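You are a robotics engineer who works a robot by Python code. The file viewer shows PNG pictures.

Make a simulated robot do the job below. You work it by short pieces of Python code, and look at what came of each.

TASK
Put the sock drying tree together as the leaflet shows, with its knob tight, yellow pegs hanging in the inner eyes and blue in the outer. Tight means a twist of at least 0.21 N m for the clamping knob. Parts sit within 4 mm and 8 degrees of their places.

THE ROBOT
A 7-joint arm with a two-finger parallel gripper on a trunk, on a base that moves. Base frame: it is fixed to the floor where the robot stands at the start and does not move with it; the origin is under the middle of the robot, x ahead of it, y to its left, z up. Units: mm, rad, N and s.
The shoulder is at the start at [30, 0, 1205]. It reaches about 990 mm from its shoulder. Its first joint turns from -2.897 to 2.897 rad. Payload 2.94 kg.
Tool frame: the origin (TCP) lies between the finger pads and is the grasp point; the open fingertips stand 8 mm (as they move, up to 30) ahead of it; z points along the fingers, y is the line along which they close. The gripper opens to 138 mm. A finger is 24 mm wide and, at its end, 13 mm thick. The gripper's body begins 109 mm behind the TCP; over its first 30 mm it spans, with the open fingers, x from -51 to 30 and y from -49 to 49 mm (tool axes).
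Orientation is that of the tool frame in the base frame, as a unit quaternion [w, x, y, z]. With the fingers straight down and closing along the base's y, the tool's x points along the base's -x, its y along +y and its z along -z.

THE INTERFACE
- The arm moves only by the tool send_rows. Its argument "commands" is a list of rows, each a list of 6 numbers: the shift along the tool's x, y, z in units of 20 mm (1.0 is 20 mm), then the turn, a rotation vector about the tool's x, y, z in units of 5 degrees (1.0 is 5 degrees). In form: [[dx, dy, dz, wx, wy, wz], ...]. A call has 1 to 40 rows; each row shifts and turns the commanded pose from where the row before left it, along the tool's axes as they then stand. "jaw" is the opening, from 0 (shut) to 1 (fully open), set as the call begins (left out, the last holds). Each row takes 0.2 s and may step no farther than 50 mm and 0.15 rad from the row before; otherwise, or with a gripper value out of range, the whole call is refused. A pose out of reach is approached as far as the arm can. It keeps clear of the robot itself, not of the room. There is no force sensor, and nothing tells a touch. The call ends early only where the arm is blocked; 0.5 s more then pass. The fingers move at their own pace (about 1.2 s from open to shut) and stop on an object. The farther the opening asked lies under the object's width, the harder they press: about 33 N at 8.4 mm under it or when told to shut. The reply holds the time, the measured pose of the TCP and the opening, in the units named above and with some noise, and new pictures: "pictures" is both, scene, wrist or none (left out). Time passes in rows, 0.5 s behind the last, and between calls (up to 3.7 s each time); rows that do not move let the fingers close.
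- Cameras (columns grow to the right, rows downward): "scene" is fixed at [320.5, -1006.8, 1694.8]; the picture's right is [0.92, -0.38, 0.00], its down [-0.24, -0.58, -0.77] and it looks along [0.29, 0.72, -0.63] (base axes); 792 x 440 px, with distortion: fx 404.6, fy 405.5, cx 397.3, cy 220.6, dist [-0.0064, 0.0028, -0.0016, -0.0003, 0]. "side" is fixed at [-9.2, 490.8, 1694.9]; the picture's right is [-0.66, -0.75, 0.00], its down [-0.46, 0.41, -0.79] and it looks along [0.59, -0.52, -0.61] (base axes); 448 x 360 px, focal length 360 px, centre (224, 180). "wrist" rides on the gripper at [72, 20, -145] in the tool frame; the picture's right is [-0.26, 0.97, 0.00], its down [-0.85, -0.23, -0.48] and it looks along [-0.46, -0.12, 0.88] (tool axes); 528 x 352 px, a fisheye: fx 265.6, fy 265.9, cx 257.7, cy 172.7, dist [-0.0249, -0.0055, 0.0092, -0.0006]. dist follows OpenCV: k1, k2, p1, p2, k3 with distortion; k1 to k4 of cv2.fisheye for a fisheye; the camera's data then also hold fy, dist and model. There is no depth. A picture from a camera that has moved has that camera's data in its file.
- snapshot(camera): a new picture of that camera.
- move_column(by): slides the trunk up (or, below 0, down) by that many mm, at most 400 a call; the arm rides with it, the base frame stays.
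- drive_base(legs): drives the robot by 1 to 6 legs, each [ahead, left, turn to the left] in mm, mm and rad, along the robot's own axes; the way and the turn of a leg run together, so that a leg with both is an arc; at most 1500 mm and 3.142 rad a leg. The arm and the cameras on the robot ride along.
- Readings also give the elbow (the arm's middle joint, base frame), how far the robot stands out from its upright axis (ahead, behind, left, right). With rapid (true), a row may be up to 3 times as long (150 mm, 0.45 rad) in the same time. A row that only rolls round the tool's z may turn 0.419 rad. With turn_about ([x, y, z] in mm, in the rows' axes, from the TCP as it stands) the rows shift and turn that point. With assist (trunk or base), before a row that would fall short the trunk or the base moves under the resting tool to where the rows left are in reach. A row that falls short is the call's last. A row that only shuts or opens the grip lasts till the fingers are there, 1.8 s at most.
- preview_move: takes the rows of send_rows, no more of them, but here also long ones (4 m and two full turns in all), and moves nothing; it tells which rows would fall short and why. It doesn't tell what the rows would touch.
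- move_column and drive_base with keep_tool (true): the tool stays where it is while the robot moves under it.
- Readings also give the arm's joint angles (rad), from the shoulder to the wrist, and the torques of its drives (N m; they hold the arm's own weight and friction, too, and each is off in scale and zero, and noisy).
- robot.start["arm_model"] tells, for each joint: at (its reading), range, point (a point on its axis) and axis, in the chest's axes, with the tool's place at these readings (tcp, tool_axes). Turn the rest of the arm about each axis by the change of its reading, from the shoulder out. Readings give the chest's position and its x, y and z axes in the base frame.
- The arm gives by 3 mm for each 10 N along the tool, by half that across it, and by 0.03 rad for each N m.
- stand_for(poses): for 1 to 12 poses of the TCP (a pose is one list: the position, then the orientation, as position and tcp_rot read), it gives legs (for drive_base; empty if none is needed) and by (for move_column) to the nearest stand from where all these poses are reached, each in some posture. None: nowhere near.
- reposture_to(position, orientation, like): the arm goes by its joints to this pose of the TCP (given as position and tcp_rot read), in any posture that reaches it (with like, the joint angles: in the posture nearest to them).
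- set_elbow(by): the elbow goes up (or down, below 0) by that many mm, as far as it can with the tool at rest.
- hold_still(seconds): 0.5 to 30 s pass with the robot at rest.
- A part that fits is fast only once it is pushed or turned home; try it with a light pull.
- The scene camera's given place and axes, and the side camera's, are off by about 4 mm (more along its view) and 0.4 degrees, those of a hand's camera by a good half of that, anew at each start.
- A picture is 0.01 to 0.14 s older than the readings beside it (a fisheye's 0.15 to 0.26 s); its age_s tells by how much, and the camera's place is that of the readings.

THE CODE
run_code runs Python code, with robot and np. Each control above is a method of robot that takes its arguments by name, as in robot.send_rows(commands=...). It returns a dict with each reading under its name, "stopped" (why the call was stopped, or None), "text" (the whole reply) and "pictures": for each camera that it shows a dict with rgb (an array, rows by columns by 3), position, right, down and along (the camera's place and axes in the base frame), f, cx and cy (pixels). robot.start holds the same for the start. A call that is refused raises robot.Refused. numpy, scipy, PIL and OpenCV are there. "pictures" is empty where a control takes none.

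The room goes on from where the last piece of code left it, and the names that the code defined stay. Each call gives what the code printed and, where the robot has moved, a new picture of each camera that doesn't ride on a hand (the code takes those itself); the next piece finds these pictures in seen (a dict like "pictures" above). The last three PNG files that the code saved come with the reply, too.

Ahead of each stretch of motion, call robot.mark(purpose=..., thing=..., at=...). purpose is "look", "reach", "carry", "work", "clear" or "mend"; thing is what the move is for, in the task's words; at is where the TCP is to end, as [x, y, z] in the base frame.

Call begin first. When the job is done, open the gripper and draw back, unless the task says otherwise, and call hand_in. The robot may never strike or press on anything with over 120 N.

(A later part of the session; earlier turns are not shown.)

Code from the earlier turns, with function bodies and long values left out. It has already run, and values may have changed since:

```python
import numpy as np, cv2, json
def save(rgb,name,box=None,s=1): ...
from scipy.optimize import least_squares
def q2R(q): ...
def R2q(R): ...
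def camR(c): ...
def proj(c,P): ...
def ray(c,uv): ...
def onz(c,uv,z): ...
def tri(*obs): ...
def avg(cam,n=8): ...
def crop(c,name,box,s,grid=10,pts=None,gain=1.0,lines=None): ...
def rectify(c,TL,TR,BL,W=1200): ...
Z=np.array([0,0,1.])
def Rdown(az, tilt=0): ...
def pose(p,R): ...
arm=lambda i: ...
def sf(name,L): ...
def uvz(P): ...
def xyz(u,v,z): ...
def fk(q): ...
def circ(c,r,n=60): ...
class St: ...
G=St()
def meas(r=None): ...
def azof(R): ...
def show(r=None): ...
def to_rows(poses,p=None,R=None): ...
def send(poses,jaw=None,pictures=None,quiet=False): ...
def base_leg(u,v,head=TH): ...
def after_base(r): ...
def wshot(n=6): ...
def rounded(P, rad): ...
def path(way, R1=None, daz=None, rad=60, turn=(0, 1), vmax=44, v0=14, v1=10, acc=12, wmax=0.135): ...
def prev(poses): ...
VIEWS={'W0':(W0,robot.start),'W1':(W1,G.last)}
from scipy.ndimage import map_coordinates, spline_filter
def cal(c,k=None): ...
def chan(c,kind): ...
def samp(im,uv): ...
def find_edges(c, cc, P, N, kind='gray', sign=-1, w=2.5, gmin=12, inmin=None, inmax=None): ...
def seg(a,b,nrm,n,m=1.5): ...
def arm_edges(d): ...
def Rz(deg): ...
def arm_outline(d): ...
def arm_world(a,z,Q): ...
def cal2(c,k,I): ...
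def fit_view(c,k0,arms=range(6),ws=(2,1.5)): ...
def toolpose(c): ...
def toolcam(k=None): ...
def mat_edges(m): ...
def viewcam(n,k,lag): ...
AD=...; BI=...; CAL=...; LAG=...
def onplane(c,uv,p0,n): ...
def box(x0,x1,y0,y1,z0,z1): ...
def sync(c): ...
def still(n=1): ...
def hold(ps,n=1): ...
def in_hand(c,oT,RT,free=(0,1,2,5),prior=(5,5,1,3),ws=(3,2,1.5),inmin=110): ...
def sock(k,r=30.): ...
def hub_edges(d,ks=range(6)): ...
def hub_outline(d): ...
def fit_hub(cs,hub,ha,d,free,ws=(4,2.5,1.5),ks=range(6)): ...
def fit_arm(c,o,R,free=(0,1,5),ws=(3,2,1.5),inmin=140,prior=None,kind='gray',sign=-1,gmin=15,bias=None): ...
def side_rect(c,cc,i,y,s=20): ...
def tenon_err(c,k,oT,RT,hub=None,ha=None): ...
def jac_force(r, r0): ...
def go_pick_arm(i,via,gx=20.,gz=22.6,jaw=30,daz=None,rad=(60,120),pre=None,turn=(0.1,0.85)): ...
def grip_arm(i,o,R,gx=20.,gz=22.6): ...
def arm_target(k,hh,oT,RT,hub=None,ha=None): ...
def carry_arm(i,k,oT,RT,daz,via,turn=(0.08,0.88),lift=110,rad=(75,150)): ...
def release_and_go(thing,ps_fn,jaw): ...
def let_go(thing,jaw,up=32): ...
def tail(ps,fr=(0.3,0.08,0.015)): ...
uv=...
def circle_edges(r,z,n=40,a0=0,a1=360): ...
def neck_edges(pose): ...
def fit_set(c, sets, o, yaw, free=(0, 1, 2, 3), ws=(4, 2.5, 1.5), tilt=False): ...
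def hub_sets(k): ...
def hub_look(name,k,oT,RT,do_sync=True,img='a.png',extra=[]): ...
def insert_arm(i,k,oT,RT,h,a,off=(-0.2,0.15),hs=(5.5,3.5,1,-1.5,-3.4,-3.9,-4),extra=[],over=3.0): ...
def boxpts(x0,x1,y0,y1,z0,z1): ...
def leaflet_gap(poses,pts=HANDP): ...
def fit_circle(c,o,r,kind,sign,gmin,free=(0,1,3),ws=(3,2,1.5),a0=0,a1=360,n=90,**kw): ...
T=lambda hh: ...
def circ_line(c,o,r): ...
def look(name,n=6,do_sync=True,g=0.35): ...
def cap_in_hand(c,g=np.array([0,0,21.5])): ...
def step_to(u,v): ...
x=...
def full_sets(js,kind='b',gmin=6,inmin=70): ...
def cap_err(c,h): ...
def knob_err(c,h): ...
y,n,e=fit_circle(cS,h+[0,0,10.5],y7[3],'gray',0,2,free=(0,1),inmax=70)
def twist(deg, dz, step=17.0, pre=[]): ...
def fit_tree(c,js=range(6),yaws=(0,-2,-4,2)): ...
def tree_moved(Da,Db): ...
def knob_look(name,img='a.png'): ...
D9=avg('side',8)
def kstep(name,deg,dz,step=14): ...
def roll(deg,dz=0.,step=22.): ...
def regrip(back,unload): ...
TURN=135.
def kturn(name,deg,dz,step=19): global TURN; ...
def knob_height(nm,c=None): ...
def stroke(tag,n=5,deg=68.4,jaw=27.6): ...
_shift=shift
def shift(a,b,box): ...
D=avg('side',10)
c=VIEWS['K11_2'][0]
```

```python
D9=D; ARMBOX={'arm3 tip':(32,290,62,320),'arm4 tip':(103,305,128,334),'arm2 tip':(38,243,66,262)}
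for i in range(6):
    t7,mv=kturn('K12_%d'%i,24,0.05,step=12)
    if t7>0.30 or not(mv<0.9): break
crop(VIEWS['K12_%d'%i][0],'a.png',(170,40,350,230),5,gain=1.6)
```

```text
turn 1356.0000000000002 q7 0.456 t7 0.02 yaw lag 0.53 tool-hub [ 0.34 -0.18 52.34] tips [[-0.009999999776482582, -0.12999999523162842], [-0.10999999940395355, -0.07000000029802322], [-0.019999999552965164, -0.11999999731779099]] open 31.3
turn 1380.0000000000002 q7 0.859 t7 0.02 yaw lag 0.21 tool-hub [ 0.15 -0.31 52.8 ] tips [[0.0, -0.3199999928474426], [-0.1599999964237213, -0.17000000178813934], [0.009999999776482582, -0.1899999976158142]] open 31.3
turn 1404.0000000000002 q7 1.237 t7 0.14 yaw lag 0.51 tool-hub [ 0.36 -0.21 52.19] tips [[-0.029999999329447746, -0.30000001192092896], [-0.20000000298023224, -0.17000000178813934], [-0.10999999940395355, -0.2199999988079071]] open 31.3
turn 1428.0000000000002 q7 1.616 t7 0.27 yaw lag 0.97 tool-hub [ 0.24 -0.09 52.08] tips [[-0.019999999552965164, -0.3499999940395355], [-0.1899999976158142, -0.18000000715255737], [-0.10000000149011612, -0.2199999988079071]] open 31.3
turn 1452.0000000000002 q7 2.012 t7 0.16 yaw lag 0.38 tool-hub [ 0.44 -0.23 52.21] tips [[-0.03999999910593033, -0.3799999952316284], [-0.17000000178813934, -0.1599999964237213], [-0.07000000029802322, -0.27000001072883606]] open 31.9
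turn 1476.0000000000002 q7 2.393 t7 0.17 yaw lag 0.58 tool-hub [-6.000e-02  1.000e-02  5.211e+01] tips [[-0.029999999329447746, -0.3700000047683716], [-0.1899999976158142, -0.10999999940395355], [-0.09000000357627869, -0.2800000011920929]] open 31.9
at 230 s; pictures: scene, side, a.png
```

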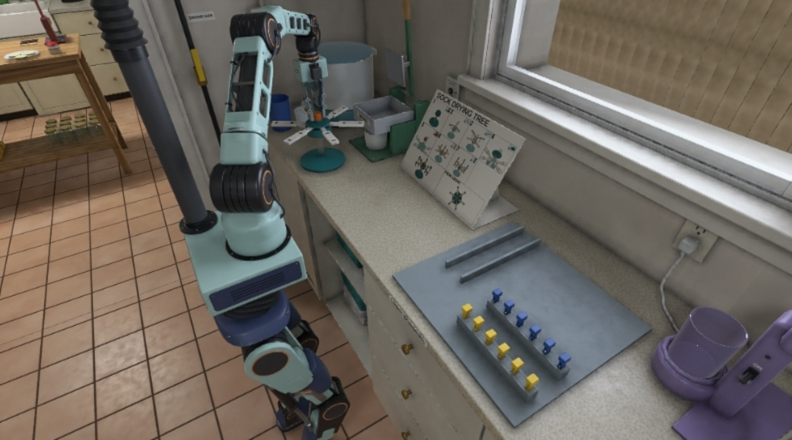

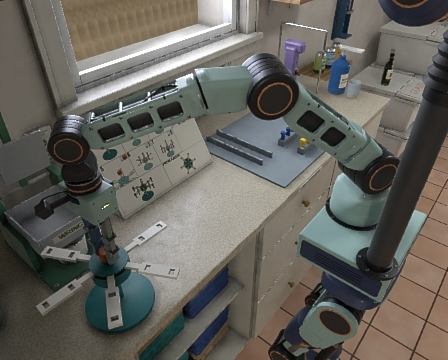

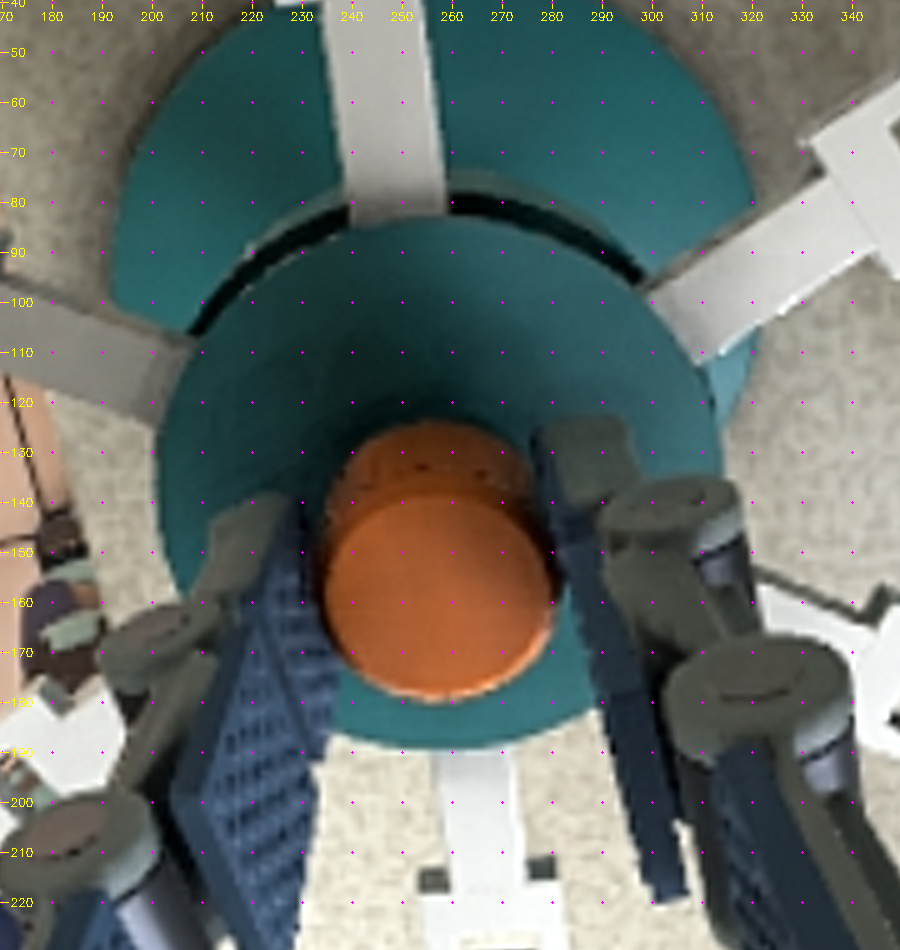

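```python
z7=[l[2]['joint torques'][6] for l in G.log if l[2]['time_s']<160]; print('idle t7 mean %.3f sd %.3f'%(np.mean(z7),np.std(z7)))
send(still(1),jaw=0)
for i in range(3):
    t7,mv=kturn('K13_%d'%i,9,0.0,step=9)
    if t7>0.38 or not(mv<1.2): break
print(G.last['text'].split('elbow')[1][:90])
crop(VIEWS['K13_%d'%i][0],'a.png',(170,40,350,230),5,gain=1.6)
```

```text
idle t7 mean 0.017 sd 0.029
t 230.9 stop None p [ 557.6  338.9 1104.6] uv [ 97.3 328. ] az 103.5 open 31.9 | err [-1.  -1.1  3.4] [-0.01  0.01  0.58]
   q [-1.035, 0.777, -0.145, 1.077, 0.105, 1.295, 2.393] tq [0.57, -20.38, -0.26, -8.3, -0.08, -0.28, -0.03] base [252.9, -223.0, 0.159] chest [253.3, -224.0, 1204.8]
turn 1485.0000000000002 q7 2.531 t7 0.34 yaw lag 1.04 tool-hub [-1.02 -0.07 51.79] tips [[-0.03999999910593033, -0.4000000059604645], [-0.18000000715255737, -0.12999999523162842], [-0.11999999731779099, -0.30000001192092896]] open 31.9
turn 1494.0000000000002 q7 2.683 t7 0.19 yaw lag 0.48 tool-hub [ 0.27 -0.13 52.21] tips [[-0.07000000029802322, -0.4000000059604645], [-0.18000000715255737, -0.1899999976158142], [-0.11999999731779099, -0.30000001192092896]] open 31.0
turn 1503.0000000000002 q7 2.817 t7 0.46 yaw lag 1.18 tool-hub [-0.67 -0.09 52.16] tips [[-0.05999999865889549, -0.38999998569488525], [-0.25, -0.1599999964237213], [-0.07000000029802322, -0.3199999928474426]] open 31.0
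: [384.0, 41.1, 1436.5]
joints allow a turn about the tool's z of: [0.175, -6.283]
trunk t
at 234 s; pictures: scene, side, a.png
```

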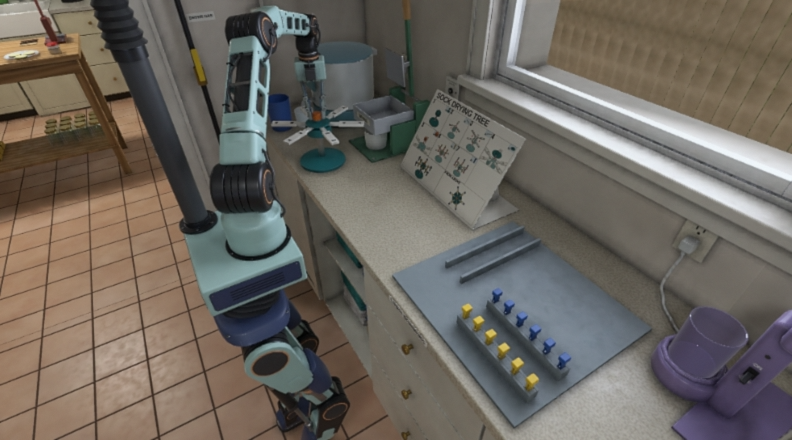

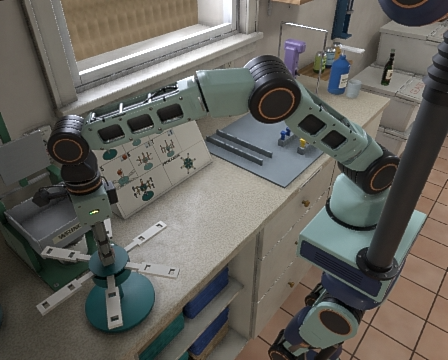

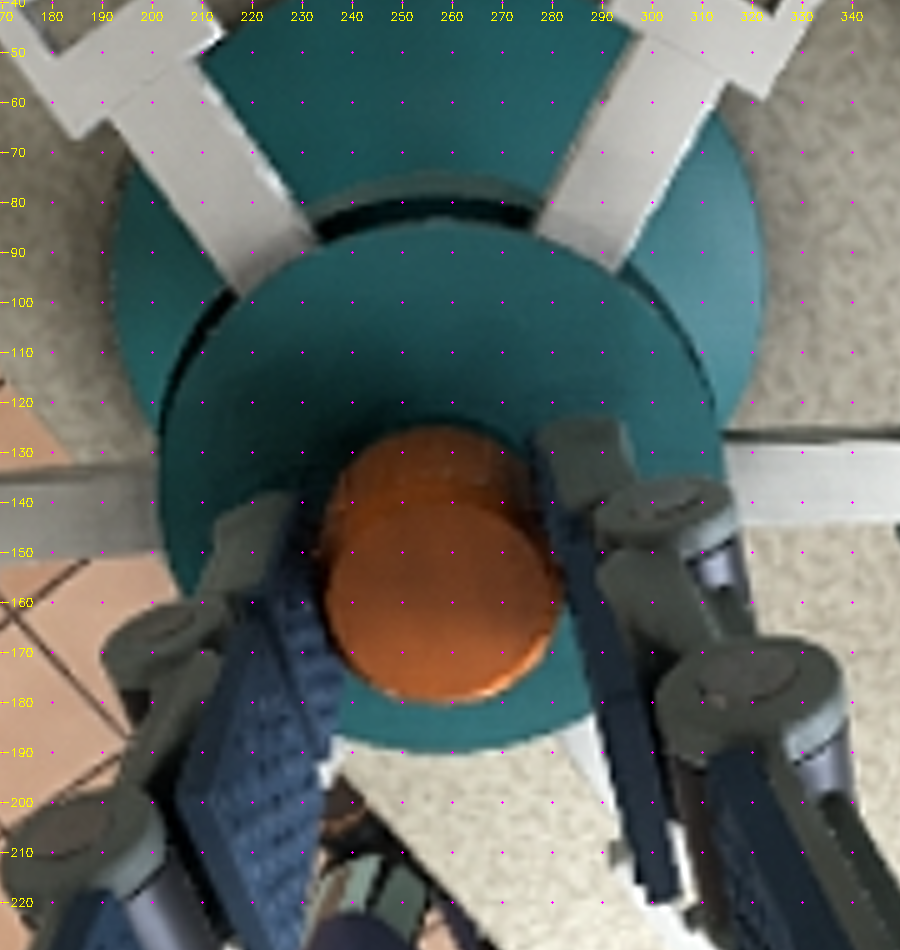

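```python
def box_sil(lo,hi,cam,n=8,m=2.0):
    # points on the outline of a box as seen from cam (all in the box's frame): P with tangent, N
    lo=np.array(lo,float); hi=np.array(hi,float); PP=[];NN=[]
    for ax in range(3):
        a,b=[i for i in range(3) if i!=ax]
        for sa in (-1,1):
            for sb in (-1,1):
                va=(cam[a]-(hi[a] if sa>0 else lo[a]))*sa>0; vb=(cam[b]-(hi[b] if sb>0 else lo[b]))*sb>0
                if va==vb: continue
                L=hi[ax]-lo[ax]; k=max(3,int(n*L/15)); P=np.zeros((k,6)); P[:,ax]=np.linspace(lo[ax]+m,hi[ax]-m,k); P[:,a]=hi[a] if sa>0 else lo[a]; P[:,b]=hi[b] if sb>0 else lo[b]; P[:,3+ax]=1
                N=np.zeros((k,3)); N[:,a]=sa; N[:,b]=sb; PP.append(P); NN.append(N/2**.5)
    return np.vstack(PP),np.vstack(NN)
def ray_hits(P,cam,lo,hi,pad=0.8):
    d=P-cam; d=np.where(np.abs(d)<1e-9,1e-9,d); t0=(np.array(lo)-pad-cam)/d; t1=(np.array(hi)+pad-cam)/d
    return np.minimum(t0,t1).max(1)<np.maximum(t0,t1).min(1)
# peg frame: origin on the head's top, x along the narrow way, y along the wide way, z up
PD=np.array([15.5,19.,10.,9.,14.,62.])
def peg_boxes(d,L=None): 
    L=d[5] if L is None else L
    return [((-d[0]/2,-d[1]/2,-d[2]),(d[0]/2,d[1]/2,0)),((-d[3]/2,-d[4]/2,-L),(d[3]/2,d[4]/2,-d[2]))]
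def peg_lines(d,L=None): return [l for lo,hi in peg_boxes(d,L) for l in box(lo[0],hi[0],lo[1],hi[1],lo[2],hi[2])]
def peg_sil(d,cam,L=None,d0=None,bottom=False):
    d0=d if d0 is None else d0; B=peg_boxes(d,L); B0=peg_boxes(d0,L); PP=[];NN=[];ID=[]
    for i in (0,1):
        P0,N=box_sil(*B0[i],cam); lo0,hi0=np.array(B0[i][0]),np.array(B0[i][1]); lo,hi=np.array(B[i][0]),np.array(B[i][1])
        keep=~ray_hits(P0[:,:3],cam,*B0[1-i])
        if i==1 and not bottom: keep&=P0[:,2]>lo0[2]+0.5
        P=P0.copy(); P[:,:3]=lo+(P0[:,:3]-lo0)/(hi0-lo0)*(hi-lo); PP.append(P[keep]); NN.append(N[keep]); ID.append(np.full(keep.sum(),i))
    return np.vstack(PP),np.vstack(NN),np.concatenate(ID)
def xf(P,o,R): return np.c_[o+P[:,:3]@R.T,P[:,3:]@R.T]
def find_edges(c,cc,P,N,kind='gray',sign=-1,w=2.5,gmin=12,inmin=None,inmax=None):
    im=chan(c,kind)
    if P.shape[1]==6: Tn=P[:,3:]; P=P[:,:3]
    else: Tn=np.cross(N,Z); Tn[np.linalg.norm(Tn,axis=1)<0.5]=(1,0,0)
    uv=proj(cc,P); t=proj(cc,P+Tn*0.3)-uv; t/=np.linalg.norm(t,axis=1,keepdims=True); n=np.stack([t[:,1],-t[:,0]],1)
    n*=np.sign(np.sum((proj(cc,P+N*0.3)-uv)*n,1))[:,None]
    s=np.arange(-w-1.75,w+1.76,0.125); pr=samp(im,uv[:,None,:]+s[None,:,None]*n[:,None,:])
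    g=np.gradient(pr,s,axis=1); g=np.abs(g) if sign==0 else g*sign
    ok=np.zeros(len(P),bool); off=np.zeros(len(P)); win=np.abs(s)<=w
    for i in range(len(P)):
        j=np.argmax(np.where(win,g[i],-1e9))
        if g[i,j]<gmin or abs(s[j])>=w-0.1: continue
        if not(3<uv[i,0]<524 and 3<uv[i,1]<348): continue
        m=(np.abs(s-s[j])<=1.25); ww=np.clip(g[i]-0.4*g[i,j],0,None)*m; off[i]=(ww*s).sum()/ww.sum()
        vin=pr[i,max(0,j-12)]
        if inmin is not None and vin<inmin: continue
        if inmax is not None and vin>inmax: continue
        ok[i]=True
    return ok,uv+off[:,None]*n,n
def chan(c,kind):
    key='ch_'+kind
    if key not in c:
        a=c['rgb'].astype(float); r,g,b=a[...,0],a[...,1],a[...,2]; s=a.sum(2)+40
        c[key]=spline_filter({'gray':a.mean(2),'r':r,'g':g,'b':b,'teal':(g+b)/2-r,'yel':(r+g)/2-b,'blue':b-(r+g)/2,'or':r-b,'Y':((r+g)/2-b)/s*300,'B':(b-r)/s*300}[kind],3)
    return c[key]
PEG={('Y',i):np.array([89.3,-543.5-40*i]) for i in range(6)}; PEG.update({('B',i):np.array([179.3,-543.5-40*i]) for i in range(6)}); ZP=967.
RP=Rz(8.7+90); PKW={'Y':dict(kind='Y',gmin=6,inmin=35),'B':dict(kind='B',gmin=5,inmin=35)}
use={'Kh':[('Y',i) for i in range(6)]+[('B',0),('B',1),('B',3)],'Ch':[('B',i) for i in range(4)],'W1':[('Y',i) for i in range(6)]+[('B',i) for i in range(4)],'W2':[('B',0)]}
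cams={n:(viewcam(n,CAL,LAG) if n[0]=='W' else cal(VIEWS[n][0])) for n in use}; OFF={n:np.zeros(3) for n in use}; X=np.array([89.3,179.3,-543.5,40,967])
for w in (4,2.5,1.5):
    E=[]; d0=PD.copy()
    po=lambda X,k: xyz(X[0] if k[0]=='Y' else X[1],X[2]-X[3]*k[1],X[4])
    for n,ks in use.items():
        for k in ks:
            o=po(X,k)+OFF[n]; cl=RP.T@(cams[n]['position']-o); P,N,ID=peg_sil(PD,cl,L=28); E.append((n,k,cl)+find_edges(VIEWS[n][0],cams[n],xf(P,o,RP),N@RP.T,w=w,**PKW[k[0]]))
    def f(x):
        d=np.r_[x[:5],62]; O_={n:x[10+3*j:13+3*j] for j,n in enumerate(use)}
        return np.concatenate([np.sum((proj(cams[n],po(x[5:10],k)+O_[n]+peg_sil(d,cl,L=28,d0=d0)[0][ok,:3]@RP.T)-uv[ok])*nn[ok],1) for n,k,cl,ok,uv,nn in E]+[x[10:]/0.9*0.6])
    s=least_squares(f,np.r_[PD[:5],X,np.ravel([OFF[n] for n in use])],loss='cauchy',f_scale=0.3); PD[:5]=s.x[:5]; X=s.x[5:10]; OFF={n:s.x[10+3*j:13+3*j] for j,n in enumerate(use)}
    print(PD.round(2),X.round(2),s.x[10:].round(1),len(s.fun),np.median(np.abs(s.fun)).round(2))
n='Kh'; crop(VIEWS[n][0],'a.png',(100,25,450,245),3.8,gain=1.3,lines=[proj(cams[n],po(X,k)+OFF[n]+l@RP.T) for k in use[n] for l in peg_lines(PD,32)])
n='Ch'; crop(VIEWS[n][0],'b.png',(380,0,528,180),6,gain=1.3,lines=[proj(cams[n],po(X,k)+OFF[n]+l@RP.T) for k in use[n] for l in peg_lines(PD,32)])
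```

```text
[15.11 19.01 10.11  8.54 12.79 62.  ] [  89.39  179.28 -543.42   40.12  968.85] [-1.5  0.8  1.1 -0.  -0.  -0.8 -0.1 -0.5  0.2  0.3  0.  -0.1] 949 0.3
[15.14 19.06 10.17  8.57 12.73 62.  ] [  89.47  179.42 -543.62   40.13  968.51] [-1.6  1.   1.3 -0.   0.  -0.3 -0.1 -0.4  0.2  0.3  0.  -0.1] 991 0.29
[15.1  19.04 10.2   8.63 12.78 62.  ] [  89.44  179.4  -543.51   40.15  968.52] [-1.6  1.   1.3 -0.   0.  -0.3 -0.1 -0.5  0.2  0.3  0.  -0.1] 971 0.28
at 234 s; pictures: a.png, b.png
```

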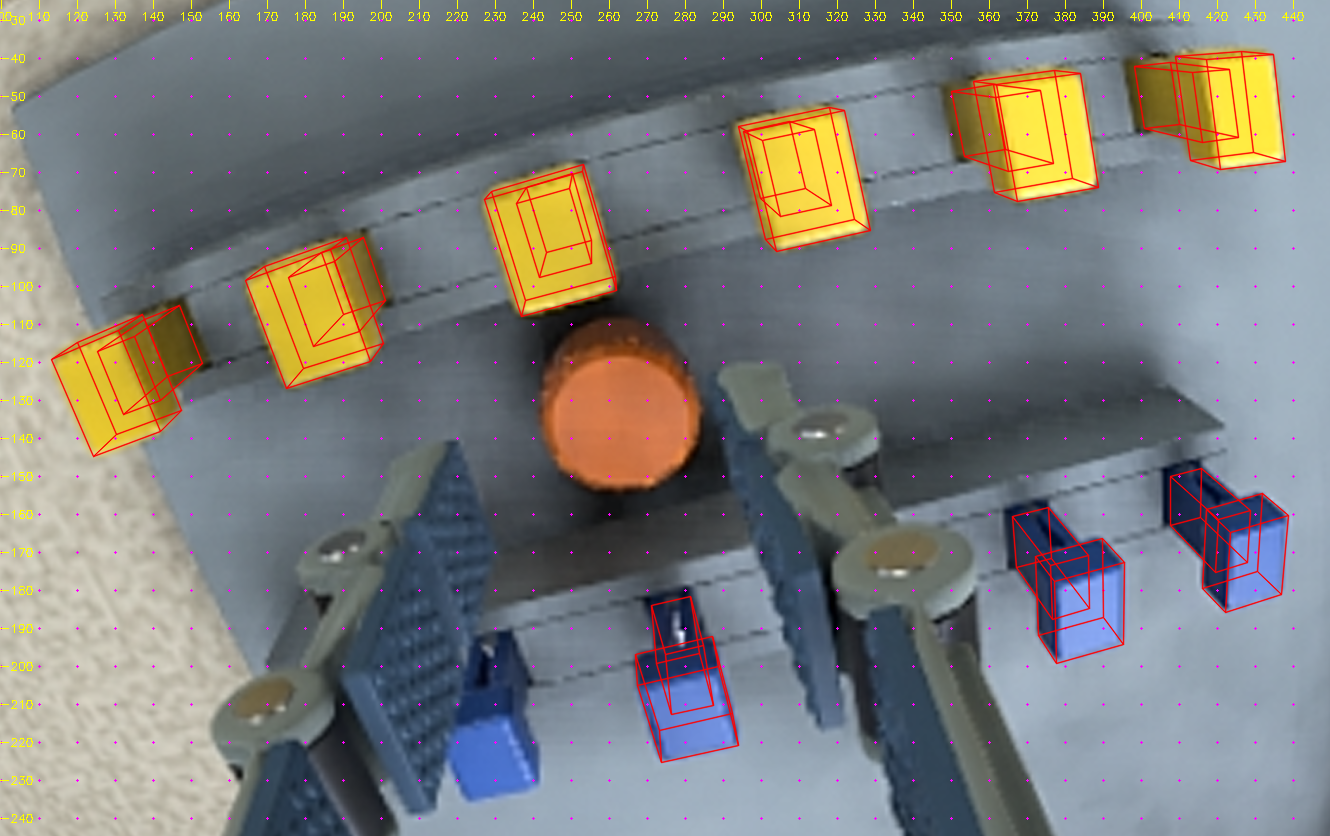

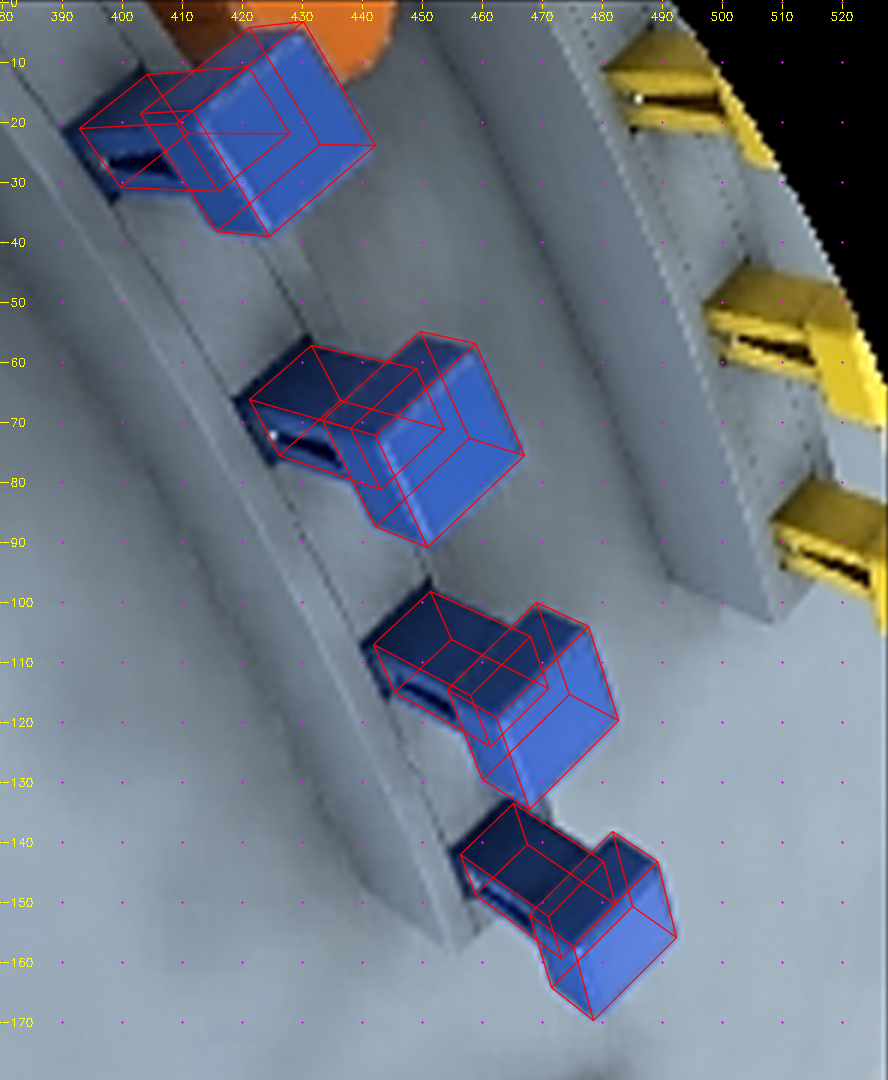

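```python
PEG={k:np.array([X[0] if k[0]=='Y' else X[1],X[2]-X[3]*k[1]]) for k in PEG}; ZP=968.3
robot.mark(purpose='clear',thing='knob',at=(G.cp+[0,0,62]).tolist())
send(still(1)+tail(path([G.cp+[0,0,62]],Rdown(azof(G.cR)+4),turn=(0.3,1),v0=10,v1=14),(0.25,0.04)),jaw=44,quiet=True); cT1=look('T1')
PGZ=21.3
def go_peg(key,az,via,rad,daz=None,turn=(0.02,0.8),name=None):
    o=xyz(*PEG[key],ZP); tp=o+[0,0,PGZ]; tR=Rdown(az); name=name or '%s peg %d'%({'Y':'yellow','B':'blue'}[key[0]],key[1]+1)
    robot.mark(purpose='reach',thing=name,at=tp.tolist())
    ps=tail(path(via+[tp+[0,0,85],tp+[0,0,26]],tR,daz=daz,rad=list(rad)+[52],turn=turn,v0=12)); print(len(ps)); prev(ps)
    send(ps,jaw=36); return look('P%s%dh'%key)
c=go_peg(('Y',5),98.7,[xyz(110,-200,1160)],[200])
crop(c,'a.png',(0,0,528,352),2.2,grid=20)
crop(cT1,'b.png',(0,0,528,352),2.4,grid=20,gain=1.2)
```

```text
T1 tool [  98.51  327.22 1165.78] az 79.94 off cmd (u,v,z) [ 0.01 -1.69  2.61] rot [-0.34 -0.03  0.03]
31
preview: every row is in reach
t 241.6 stop None p [ 718.8 -721.5 1016. ] uv [  96.3 -744.6] az 98.9 open 36.5 | err [6.8 0.7 0.4] [ 0.1  -0.24  0.22]
   q [0.77, 1.061, -0.583, 0.915, 0.531, 1.286, 0.326] tq [0.09, -22.19, -2.73, -7.55, -0.06, -0.16, -0.02] base [252.9, -223.0, 0.159] chest [253.3, -224.1, 1205.0]
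PY5h tool [  95.68 -743.32 1017.  ] az 99.02 off cmd (u,v,z) [6.24 0.93 1.4 ] rot [ 0.11 -0.41  0.32]
at 242 s; pictures: scene, side, a.png, b.png
```

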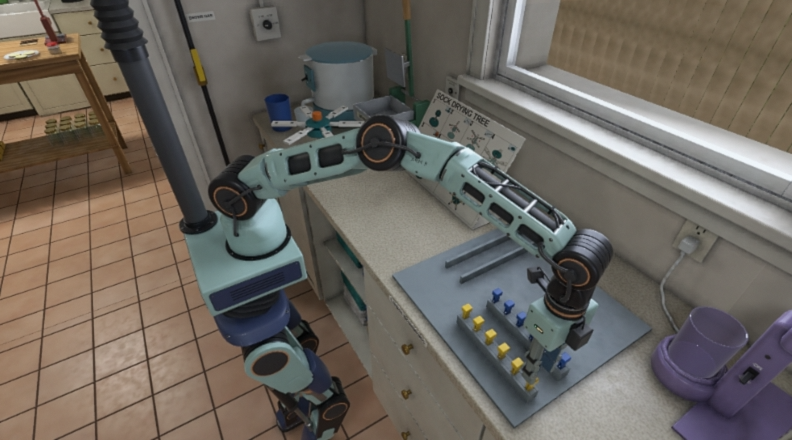

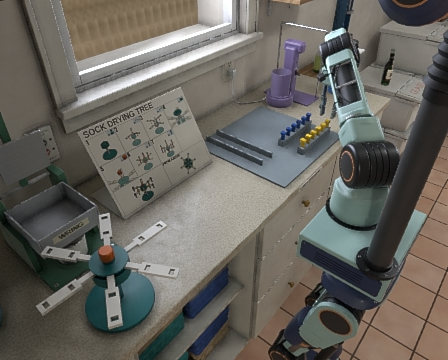

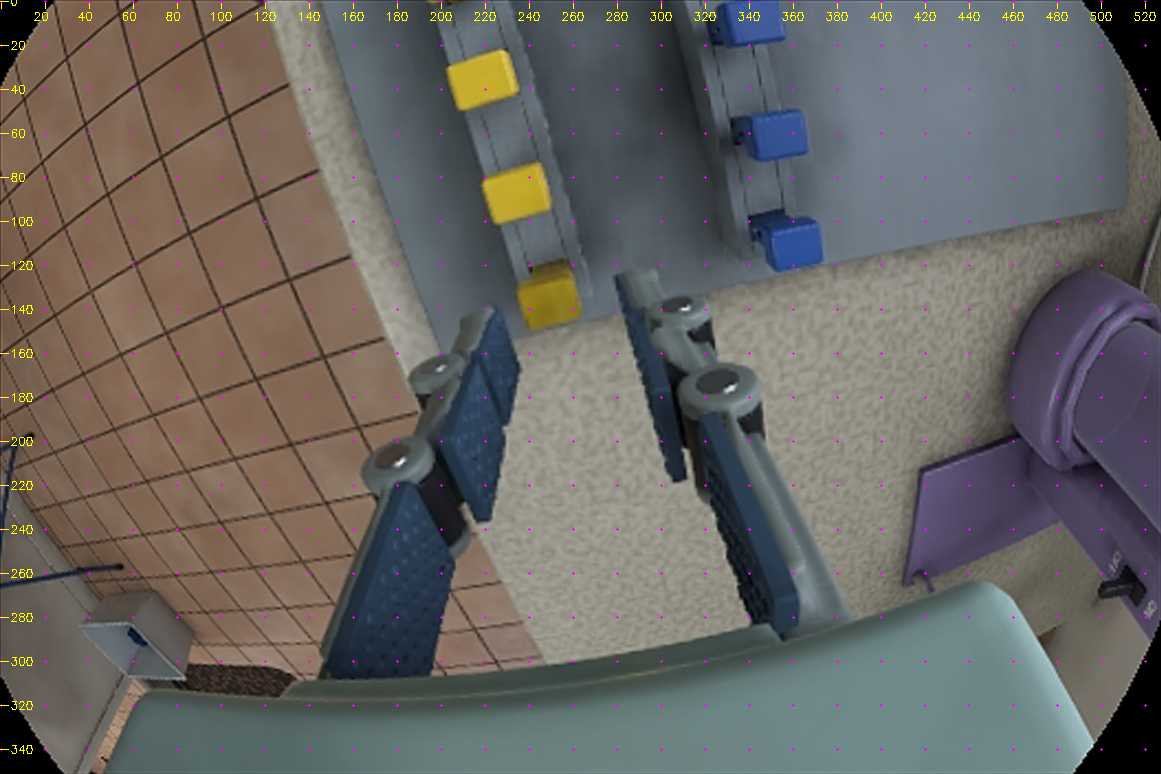

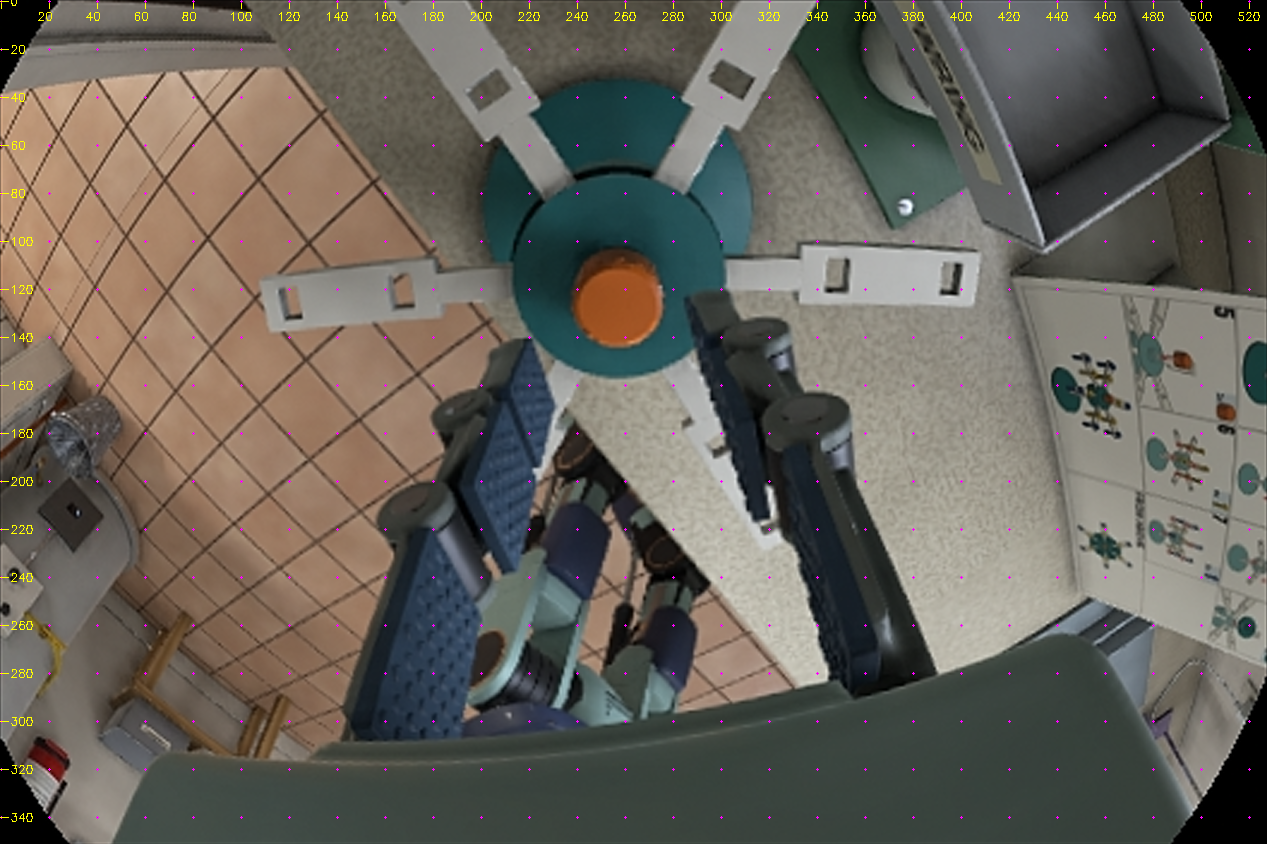

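```python
import inspect
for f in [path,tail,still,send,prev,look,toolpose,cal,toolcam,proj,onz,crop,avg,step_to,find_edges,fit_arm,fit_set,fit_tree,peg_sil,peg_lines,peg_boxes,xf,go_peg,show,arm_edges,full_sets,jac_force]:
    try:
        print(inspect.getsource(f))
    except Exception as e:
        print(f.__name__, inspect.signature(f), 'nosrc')
```

```text
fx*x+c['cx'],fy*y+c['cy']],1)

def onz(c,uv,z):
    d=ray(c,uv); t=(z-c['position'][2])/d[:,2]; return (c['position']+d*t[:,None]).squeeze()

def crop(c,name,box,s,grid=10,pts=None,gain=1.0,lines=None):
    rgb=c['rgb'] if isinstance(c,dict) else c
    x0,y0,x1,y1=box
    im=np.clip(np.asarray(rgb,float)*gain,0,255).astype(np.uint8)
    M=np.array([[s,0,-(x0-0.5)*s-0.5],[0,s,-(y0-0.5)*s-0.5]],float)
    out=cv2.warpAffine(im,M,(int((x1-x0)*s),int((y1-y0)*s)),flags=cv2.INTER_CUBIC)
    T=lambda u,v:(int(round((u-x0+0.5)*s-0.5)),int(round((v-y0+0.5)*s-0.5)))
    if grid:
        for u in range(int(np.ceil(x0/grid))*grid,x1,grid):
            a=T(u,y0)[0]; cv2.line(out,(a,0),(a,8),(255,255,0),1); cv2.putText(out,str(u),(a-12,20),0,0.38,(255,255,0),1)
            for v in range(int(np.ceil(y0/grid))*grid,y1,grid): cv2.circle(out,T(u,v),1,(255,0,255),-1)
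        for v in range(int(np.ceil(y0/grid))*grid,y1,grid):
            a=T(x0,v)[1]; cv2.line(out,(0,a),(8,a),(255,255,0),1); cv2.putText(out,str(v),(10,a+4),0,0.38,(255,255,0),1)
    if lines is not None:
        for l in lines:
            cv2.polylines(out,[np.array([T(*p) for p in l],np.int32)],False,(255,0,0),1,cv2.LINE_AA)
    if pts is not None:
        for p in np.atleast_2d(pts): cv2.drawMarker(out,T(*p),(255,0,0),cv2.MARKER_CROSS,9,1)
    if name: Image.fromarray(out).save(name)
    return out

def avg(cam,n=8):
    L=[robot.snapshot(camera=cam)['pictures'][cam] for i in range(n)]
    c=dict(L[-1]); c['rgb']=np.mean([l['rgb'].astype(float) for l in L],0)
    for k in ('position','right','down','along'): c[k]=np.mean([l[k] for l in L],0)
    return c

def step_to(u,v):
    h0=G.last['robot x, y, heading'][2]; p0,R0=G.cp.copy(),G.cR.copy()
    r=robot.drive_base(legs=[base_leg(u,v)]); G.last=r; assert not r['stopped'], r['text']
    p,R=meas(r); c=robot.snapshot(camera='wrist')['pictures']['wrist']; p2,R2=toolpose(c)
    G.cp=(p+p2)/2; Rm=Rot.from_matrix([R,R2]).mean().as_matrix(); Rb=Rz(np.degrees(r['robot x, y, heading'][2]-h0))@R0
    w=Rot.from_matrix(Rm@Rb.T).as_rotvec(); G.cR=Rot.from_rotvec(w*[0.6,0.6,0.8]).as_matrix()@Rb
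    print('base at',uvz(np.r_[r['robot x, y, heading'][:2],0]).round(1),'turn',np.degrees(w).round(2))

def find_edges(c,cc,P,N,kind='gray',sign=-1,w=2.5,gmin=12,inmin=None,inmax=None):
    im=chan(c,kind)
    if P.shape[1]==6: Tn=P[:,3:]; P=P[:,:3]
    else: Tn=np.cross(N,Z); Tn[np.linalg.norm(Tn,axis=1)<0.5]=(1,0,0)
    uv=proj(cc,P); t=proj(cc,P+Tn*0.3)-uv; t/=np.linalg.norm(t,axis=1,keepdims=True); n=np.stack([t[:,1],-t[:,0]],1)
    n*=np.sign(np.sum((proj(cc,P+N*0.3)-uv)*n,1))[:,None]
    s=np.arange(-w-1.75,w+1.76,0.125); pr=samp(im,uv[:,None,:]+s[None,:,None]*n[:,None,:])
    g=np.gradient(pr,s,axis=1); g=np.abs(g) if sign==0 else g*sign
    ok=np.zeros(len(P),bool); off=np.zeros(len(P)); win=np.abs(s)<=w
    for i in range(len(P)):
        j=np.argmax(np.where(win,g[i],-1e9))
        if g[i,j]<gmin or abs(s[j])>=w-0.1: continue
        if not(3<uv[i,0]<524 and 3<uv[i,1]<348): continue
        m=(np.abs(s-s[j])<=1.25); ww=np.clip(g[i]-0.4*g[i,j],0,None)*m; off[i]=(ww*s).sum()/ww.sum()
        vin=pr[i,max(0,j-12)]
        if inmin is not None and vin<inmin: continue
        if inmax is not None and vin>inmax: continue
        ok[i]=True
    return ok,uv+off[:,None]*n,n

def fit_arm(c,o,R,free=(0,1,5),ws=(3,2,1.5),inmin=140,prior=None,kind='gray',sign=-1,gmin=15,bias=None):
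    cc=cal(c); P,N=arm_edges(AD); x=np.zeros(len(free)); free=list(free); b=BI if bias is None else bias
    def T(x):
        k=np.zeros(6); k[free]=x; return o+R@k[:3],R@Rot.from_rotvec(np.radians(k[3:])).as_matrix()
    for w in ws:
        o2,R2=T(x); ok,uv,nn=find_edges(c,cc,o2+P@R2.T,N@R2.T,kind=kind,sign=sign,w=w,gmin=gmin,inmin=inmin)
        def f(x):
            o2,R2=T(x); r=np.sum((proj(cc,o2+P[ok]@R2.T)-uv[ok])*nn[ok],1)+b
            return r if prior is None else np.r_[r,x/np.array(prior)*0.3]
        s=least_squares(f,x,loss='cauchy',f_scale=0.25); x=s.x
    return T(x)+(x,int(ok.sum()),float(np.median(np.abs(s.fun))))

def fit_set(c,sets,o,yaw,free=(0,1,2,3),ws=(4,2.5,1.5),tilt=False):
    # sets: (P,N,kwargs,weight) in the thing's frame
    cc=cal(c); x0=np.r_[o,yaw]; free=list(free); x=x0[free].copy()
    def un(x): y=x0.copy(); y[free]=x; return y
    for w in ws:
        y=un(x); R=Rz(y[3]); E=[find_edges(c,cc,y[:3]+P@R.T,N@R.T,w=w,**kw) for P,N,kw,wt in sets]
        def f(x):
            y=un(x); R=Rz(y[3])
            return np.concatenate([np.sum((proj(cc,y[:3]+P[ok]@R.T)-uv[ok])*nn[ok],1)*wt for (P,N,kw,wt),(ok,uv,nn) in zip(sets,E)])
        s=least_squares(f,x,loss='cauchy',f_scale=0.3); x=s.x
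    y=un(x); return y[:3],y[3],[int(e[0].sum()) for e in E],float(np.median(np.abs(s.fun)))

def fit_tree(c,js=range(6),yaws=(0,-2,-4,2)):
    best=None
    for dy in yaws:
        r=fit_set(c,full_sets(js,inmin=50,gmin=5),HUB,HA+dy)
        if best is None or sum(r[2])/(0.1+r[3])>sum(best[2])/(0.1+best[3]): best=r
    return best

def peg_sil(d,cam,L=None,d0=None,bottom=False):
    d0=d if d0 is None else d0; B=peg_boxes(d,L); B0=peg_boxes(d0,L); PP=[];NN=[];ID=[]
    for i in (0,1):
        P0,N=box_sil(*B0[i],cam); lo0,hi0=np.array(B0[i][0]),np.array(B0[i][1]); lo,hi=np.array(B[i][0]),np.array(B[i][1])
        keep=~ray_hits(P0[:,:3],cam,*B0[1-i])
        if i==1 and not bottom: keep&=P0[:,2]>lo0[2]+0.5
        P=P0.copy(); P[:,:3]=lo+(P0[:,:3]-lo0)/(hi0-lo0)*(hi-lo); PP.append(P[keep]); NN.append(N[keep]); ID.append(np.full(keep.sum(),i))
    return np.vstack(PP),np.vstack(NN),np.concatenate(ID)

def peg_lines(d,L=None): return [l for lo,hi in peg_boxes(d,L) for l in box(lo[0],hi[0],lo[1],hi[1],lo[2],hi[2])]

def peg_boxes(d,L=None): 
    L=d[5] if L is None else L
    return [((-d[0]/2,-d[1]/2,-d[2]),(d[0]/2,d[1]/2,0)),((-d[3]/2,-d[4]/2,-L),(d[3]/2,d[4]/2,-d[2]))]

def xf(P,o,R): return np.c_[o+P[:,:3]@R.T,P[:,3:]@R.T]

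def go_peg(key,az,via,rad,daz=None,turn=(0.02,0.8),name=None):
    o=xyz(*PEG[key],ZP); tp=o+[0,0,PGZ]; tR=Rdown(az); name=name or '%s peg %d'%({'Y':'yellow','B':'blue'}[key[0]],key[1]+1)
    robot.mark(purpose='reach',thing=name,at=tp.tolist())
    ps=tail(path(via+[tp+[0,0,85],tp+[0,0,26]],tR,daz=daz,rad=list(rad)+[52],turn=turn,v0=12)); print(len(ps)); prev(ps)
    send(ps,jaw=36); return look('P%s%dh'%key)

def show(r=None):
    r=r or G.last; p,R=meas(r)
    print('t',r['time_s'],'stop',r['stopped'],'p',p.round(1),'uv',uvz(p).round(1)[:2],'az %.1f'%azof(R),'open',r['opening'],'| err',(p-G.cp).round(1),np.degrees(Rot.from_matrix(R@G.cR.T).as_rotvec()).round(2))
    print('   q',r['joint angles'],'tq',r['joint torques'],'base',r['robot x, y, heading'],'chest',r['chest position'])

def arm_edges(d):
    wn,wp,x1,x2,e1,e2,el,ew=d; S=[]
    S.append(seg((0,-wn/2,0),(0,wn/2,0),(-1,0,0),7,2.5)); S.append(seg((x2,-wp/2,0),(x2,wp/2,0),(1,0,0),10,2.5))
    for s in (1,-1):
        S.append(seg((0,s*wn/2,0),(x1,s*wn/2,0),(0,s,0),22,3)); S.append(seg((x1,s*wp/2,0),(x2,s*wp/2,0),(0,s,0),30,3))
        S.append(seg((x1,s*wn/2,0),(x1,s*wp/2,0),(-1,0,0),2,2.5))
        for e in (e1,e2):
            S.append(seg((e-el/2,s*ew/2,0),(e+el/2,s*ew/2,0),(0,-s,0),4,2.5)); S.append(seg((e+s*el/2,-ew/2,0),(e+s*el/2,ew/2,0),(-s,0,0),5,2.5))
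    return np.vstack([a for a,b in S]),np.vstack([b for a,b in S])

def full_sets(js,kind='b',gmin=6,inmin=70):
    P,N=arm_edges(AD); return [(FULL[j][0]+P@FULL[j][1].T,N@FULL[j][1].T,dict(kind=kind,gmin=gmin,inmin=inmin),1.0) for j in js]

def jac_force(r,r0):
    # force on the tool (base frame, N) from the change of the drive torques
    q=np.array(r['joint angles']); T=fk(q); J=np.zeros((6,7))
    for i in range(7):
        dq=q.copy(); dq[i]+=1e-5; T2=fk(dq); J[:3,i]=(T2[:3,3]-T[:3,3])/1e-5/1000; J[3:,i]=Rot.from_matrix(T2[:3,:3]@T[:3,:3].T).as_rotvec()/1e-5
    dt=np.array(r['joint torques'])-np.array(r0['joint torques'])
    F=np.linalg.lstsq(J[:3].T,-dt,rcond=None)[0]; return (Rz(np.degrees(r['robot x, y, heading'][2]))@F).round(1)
at 242 s; pictures: none, as the robot has not moved
```

```python
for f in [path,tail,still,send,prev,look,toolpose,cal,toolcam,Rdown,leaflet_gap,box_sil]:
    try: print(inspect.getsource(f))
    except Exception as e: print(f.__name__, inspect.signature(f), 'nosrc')
print(PKW,PD,PGZ,ZP,AD,BI); show()
c=VIEWS['PY5h']; cc=cal(c); o=xyz(*PEG[('Y',5)],ZP)
crop(c,'a.png',(0,0,528,352),2,grid=0,lines=[proj(cc,o+np.array(l)@RP.T) for l in peg_lines(PD)])
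```

```text
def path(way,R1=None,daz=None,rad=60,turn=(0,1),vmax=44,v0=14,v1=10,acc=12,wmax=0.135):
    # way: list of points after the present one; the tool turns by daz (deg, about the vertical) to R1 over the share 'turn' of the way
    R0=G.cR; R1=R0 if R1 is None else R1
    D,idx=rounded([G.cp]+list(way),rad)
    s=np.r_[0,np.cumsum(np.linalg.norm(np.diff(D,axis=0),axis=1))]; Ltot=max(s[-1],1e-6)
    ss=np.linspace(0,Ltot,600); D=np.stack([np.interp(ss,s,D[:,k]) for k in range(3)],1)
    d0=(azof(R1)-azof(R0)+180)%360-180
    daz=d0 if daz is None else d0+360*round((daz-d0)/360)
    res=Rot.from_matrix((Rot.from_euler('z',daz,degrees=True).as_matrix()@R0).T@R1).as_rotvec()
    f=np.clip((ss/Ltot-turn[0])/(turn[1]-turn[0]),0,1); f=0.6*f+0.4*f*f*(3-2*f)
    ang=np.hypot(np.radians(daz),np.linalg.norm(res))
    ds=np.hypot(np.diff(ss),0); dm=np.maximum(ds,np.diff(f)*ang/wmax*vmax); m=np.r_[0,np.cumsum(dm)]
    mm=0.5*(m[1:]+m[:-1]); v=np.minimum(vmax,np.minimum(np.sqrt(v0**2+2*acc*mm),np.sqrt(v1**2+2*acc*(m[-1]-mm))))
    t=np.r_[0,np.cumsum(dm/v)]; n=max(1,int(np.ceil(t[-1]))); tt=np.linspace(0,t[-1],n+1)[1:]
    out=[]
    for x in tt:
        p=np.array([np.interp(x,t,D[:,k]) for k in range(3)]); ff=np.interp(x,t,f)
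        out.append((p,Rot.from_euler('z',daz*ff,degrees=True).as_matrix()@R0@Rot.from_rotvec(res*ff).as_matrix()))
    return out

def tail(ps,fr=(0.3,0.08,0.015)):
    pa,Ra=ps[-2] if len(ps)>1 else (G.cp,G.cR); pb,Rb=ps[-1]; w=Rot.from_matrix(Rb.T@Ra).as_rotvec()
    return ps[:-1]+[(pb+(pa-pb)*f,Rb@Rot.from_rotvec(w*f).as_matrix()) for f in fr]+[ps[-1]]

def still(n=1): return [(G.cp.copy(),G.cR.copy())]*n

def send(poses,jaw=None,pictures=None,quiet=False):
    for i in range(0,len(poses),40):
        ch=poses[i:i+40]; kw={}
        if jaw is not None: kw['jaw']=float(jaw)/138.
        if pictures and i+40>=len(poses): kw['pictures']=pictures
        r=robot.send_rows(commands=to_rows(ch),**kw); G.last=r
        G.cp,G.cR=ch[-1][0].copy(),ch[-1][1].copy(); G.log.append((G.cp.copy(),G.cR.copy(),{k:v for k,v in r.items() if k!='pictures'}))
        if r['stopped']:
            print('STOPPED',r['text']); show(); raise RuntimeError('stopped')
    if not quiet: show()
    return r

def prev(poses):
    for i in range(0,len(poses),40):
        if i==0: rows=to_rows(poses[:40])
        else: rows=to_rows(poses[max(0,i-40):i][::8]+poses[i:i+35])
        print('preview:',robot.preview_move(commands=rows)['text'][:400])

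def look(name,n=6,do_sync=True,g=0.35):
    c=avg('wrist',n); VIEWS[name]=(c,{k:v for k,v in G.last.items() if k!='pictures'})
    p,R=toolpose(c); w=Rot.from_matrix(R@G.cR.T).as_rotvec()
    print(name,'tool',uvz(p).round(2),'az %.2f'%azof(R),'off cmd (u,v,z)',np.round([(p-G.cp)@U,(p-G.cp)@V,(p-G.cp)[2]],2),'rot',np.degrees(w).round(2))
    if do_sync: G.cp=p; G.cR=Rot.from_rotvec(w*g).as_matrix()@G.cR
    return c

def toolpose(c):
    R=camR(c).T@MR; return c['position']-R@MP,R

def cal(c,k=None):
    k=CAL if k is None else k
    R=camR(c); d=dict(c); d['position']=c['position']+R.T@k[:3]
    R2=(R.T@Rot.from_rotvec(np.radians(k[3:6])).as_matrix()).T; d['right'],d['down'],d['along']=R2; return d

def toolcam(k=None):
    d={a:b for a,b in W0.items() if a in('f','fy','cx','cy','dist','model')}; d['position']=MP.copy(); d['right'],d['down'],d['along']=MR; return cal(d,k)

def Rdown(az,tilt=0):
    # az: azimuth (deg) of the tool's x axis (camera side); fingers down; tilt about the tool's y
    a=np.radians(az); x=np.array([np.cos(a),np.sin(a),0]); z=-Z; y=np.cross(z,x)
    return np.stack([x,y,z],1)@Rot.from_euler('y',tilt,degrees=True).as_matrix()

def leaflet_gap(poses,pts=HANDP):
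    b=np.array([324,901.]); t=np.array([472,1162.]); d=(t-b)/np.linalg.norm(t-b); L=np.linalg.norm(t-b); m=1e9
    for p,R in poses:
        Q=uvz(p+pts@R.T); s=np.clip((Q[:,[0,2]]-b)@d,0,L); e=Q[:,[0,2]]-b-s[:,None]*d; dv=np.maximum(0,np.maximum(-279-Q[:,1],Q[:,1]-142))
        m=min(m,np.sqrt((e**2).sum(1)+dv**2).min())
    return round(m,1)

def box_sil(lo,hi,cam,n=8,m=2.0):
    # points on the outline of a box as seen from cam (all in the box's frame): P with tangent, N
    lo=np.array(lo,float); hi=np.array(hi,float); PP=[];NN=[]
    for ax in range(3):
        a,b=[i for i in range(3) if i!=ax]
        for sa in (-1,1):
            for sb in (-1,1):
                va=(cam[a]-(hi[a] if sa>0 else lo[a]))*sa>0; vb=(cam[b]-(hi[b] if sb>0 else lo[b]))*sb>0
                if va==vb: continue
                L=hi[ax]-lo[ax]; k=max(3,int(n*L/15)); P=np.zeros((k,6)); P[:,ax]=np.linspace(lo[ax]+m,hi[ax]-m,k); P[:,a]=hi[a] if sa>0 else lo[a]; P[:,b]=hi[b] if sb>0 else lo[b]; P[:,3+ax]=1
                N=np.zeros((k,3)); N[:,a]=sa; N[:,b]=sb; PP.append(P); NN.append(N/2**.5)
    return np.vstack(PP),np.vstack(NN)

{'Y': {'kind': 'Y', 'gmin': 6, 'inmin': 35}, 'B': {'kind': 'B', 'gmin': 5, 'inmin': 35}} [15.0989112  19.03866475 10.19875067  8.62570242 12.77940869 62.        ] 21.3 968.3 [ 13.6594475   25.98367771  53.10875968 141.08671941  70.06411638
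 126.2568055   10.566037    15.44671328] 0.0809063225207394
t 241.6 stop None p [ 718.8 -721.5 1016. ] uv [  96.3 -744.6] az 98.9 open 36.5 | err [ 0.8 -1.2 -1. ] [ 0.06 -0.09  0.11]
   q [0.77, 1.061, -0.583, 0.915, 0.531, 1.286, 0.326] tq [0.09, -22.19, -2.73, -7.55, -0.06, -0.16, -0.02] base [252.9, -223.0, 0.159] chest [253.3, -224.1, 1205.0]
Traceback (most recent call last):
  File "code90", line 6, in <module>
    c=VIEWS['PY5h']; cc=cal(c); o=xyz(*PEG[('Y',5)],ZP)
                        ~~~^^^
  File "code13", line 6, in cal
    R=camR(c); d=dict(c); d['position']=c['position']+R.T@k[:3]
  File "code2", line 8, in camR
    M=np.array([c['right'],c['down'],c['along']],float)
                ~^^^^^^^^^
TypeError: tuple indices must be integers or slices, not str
at 242 s; pictures: none, as the robot has not moved
```

```python
c=VIEWS['PY5h'][0]; cc=cal(c); o=xyz(*PEG[('Y',5)],ZP)
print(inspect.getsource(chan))
def fit_peg(c,key,free=(0,1),o=None,ws=(5,3,1.5),L=33):
    o=xyz(*PEG[key],ZP) if o is None else o; cc=cal(c)
    P,N,ID=peg_sil(PD,RP.T@(cc['position']-o),L=L)
    return fit_set(c,[(P,N,PKW[key[0]],1.0)],o,azof(RP),free=free,ws=ws)
for free in [(0,1),(0,1,2),(0,1,3)]:
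    r=fit_peg(c,('Y',5),free); print(uvz(r[0]).round(2),r[1:])
r=fit_peg(c,('Y',5)); o=r[0]
crop(c,'a.png',(0,0,528,352),2,grid=0)
uv=proj(cc,o)[0]; x,y=int(uv[0]),int(uv[1])
crop(c,'b.png',(x-60,y-45,x+60,y+45),8,grid=0,lines=[proj(cc,o+np.array(l)@RP.T) for l in peg_lines(PD,33)])
```

```text
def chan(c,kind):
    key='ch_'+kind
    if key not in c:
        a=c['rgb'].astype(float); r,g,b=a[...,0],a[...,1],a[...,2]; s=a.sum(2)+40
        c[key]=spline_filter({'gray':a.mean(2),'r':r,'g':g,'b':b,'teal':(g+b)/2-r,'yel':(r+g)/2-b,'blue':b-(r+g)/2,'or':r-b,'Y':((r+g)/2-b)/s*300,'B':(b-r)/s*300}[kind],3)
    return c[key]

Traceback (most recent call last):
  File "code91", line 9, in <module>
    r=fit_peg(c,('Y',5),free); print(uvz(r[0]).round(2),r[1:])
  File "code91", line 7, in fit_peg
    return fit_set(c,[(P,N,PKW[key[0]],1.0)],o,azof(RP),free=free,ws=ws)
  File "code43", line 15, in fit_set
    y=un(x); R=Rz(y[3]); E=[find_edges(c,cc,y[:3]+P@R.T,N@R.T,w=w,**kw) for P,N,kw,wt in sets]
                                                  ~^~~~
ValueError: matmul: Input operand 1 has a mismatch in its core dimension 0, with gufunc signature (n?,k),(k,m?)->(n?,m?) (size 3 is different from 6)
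at 242 s; pictures: none, as the robot has not moved
```

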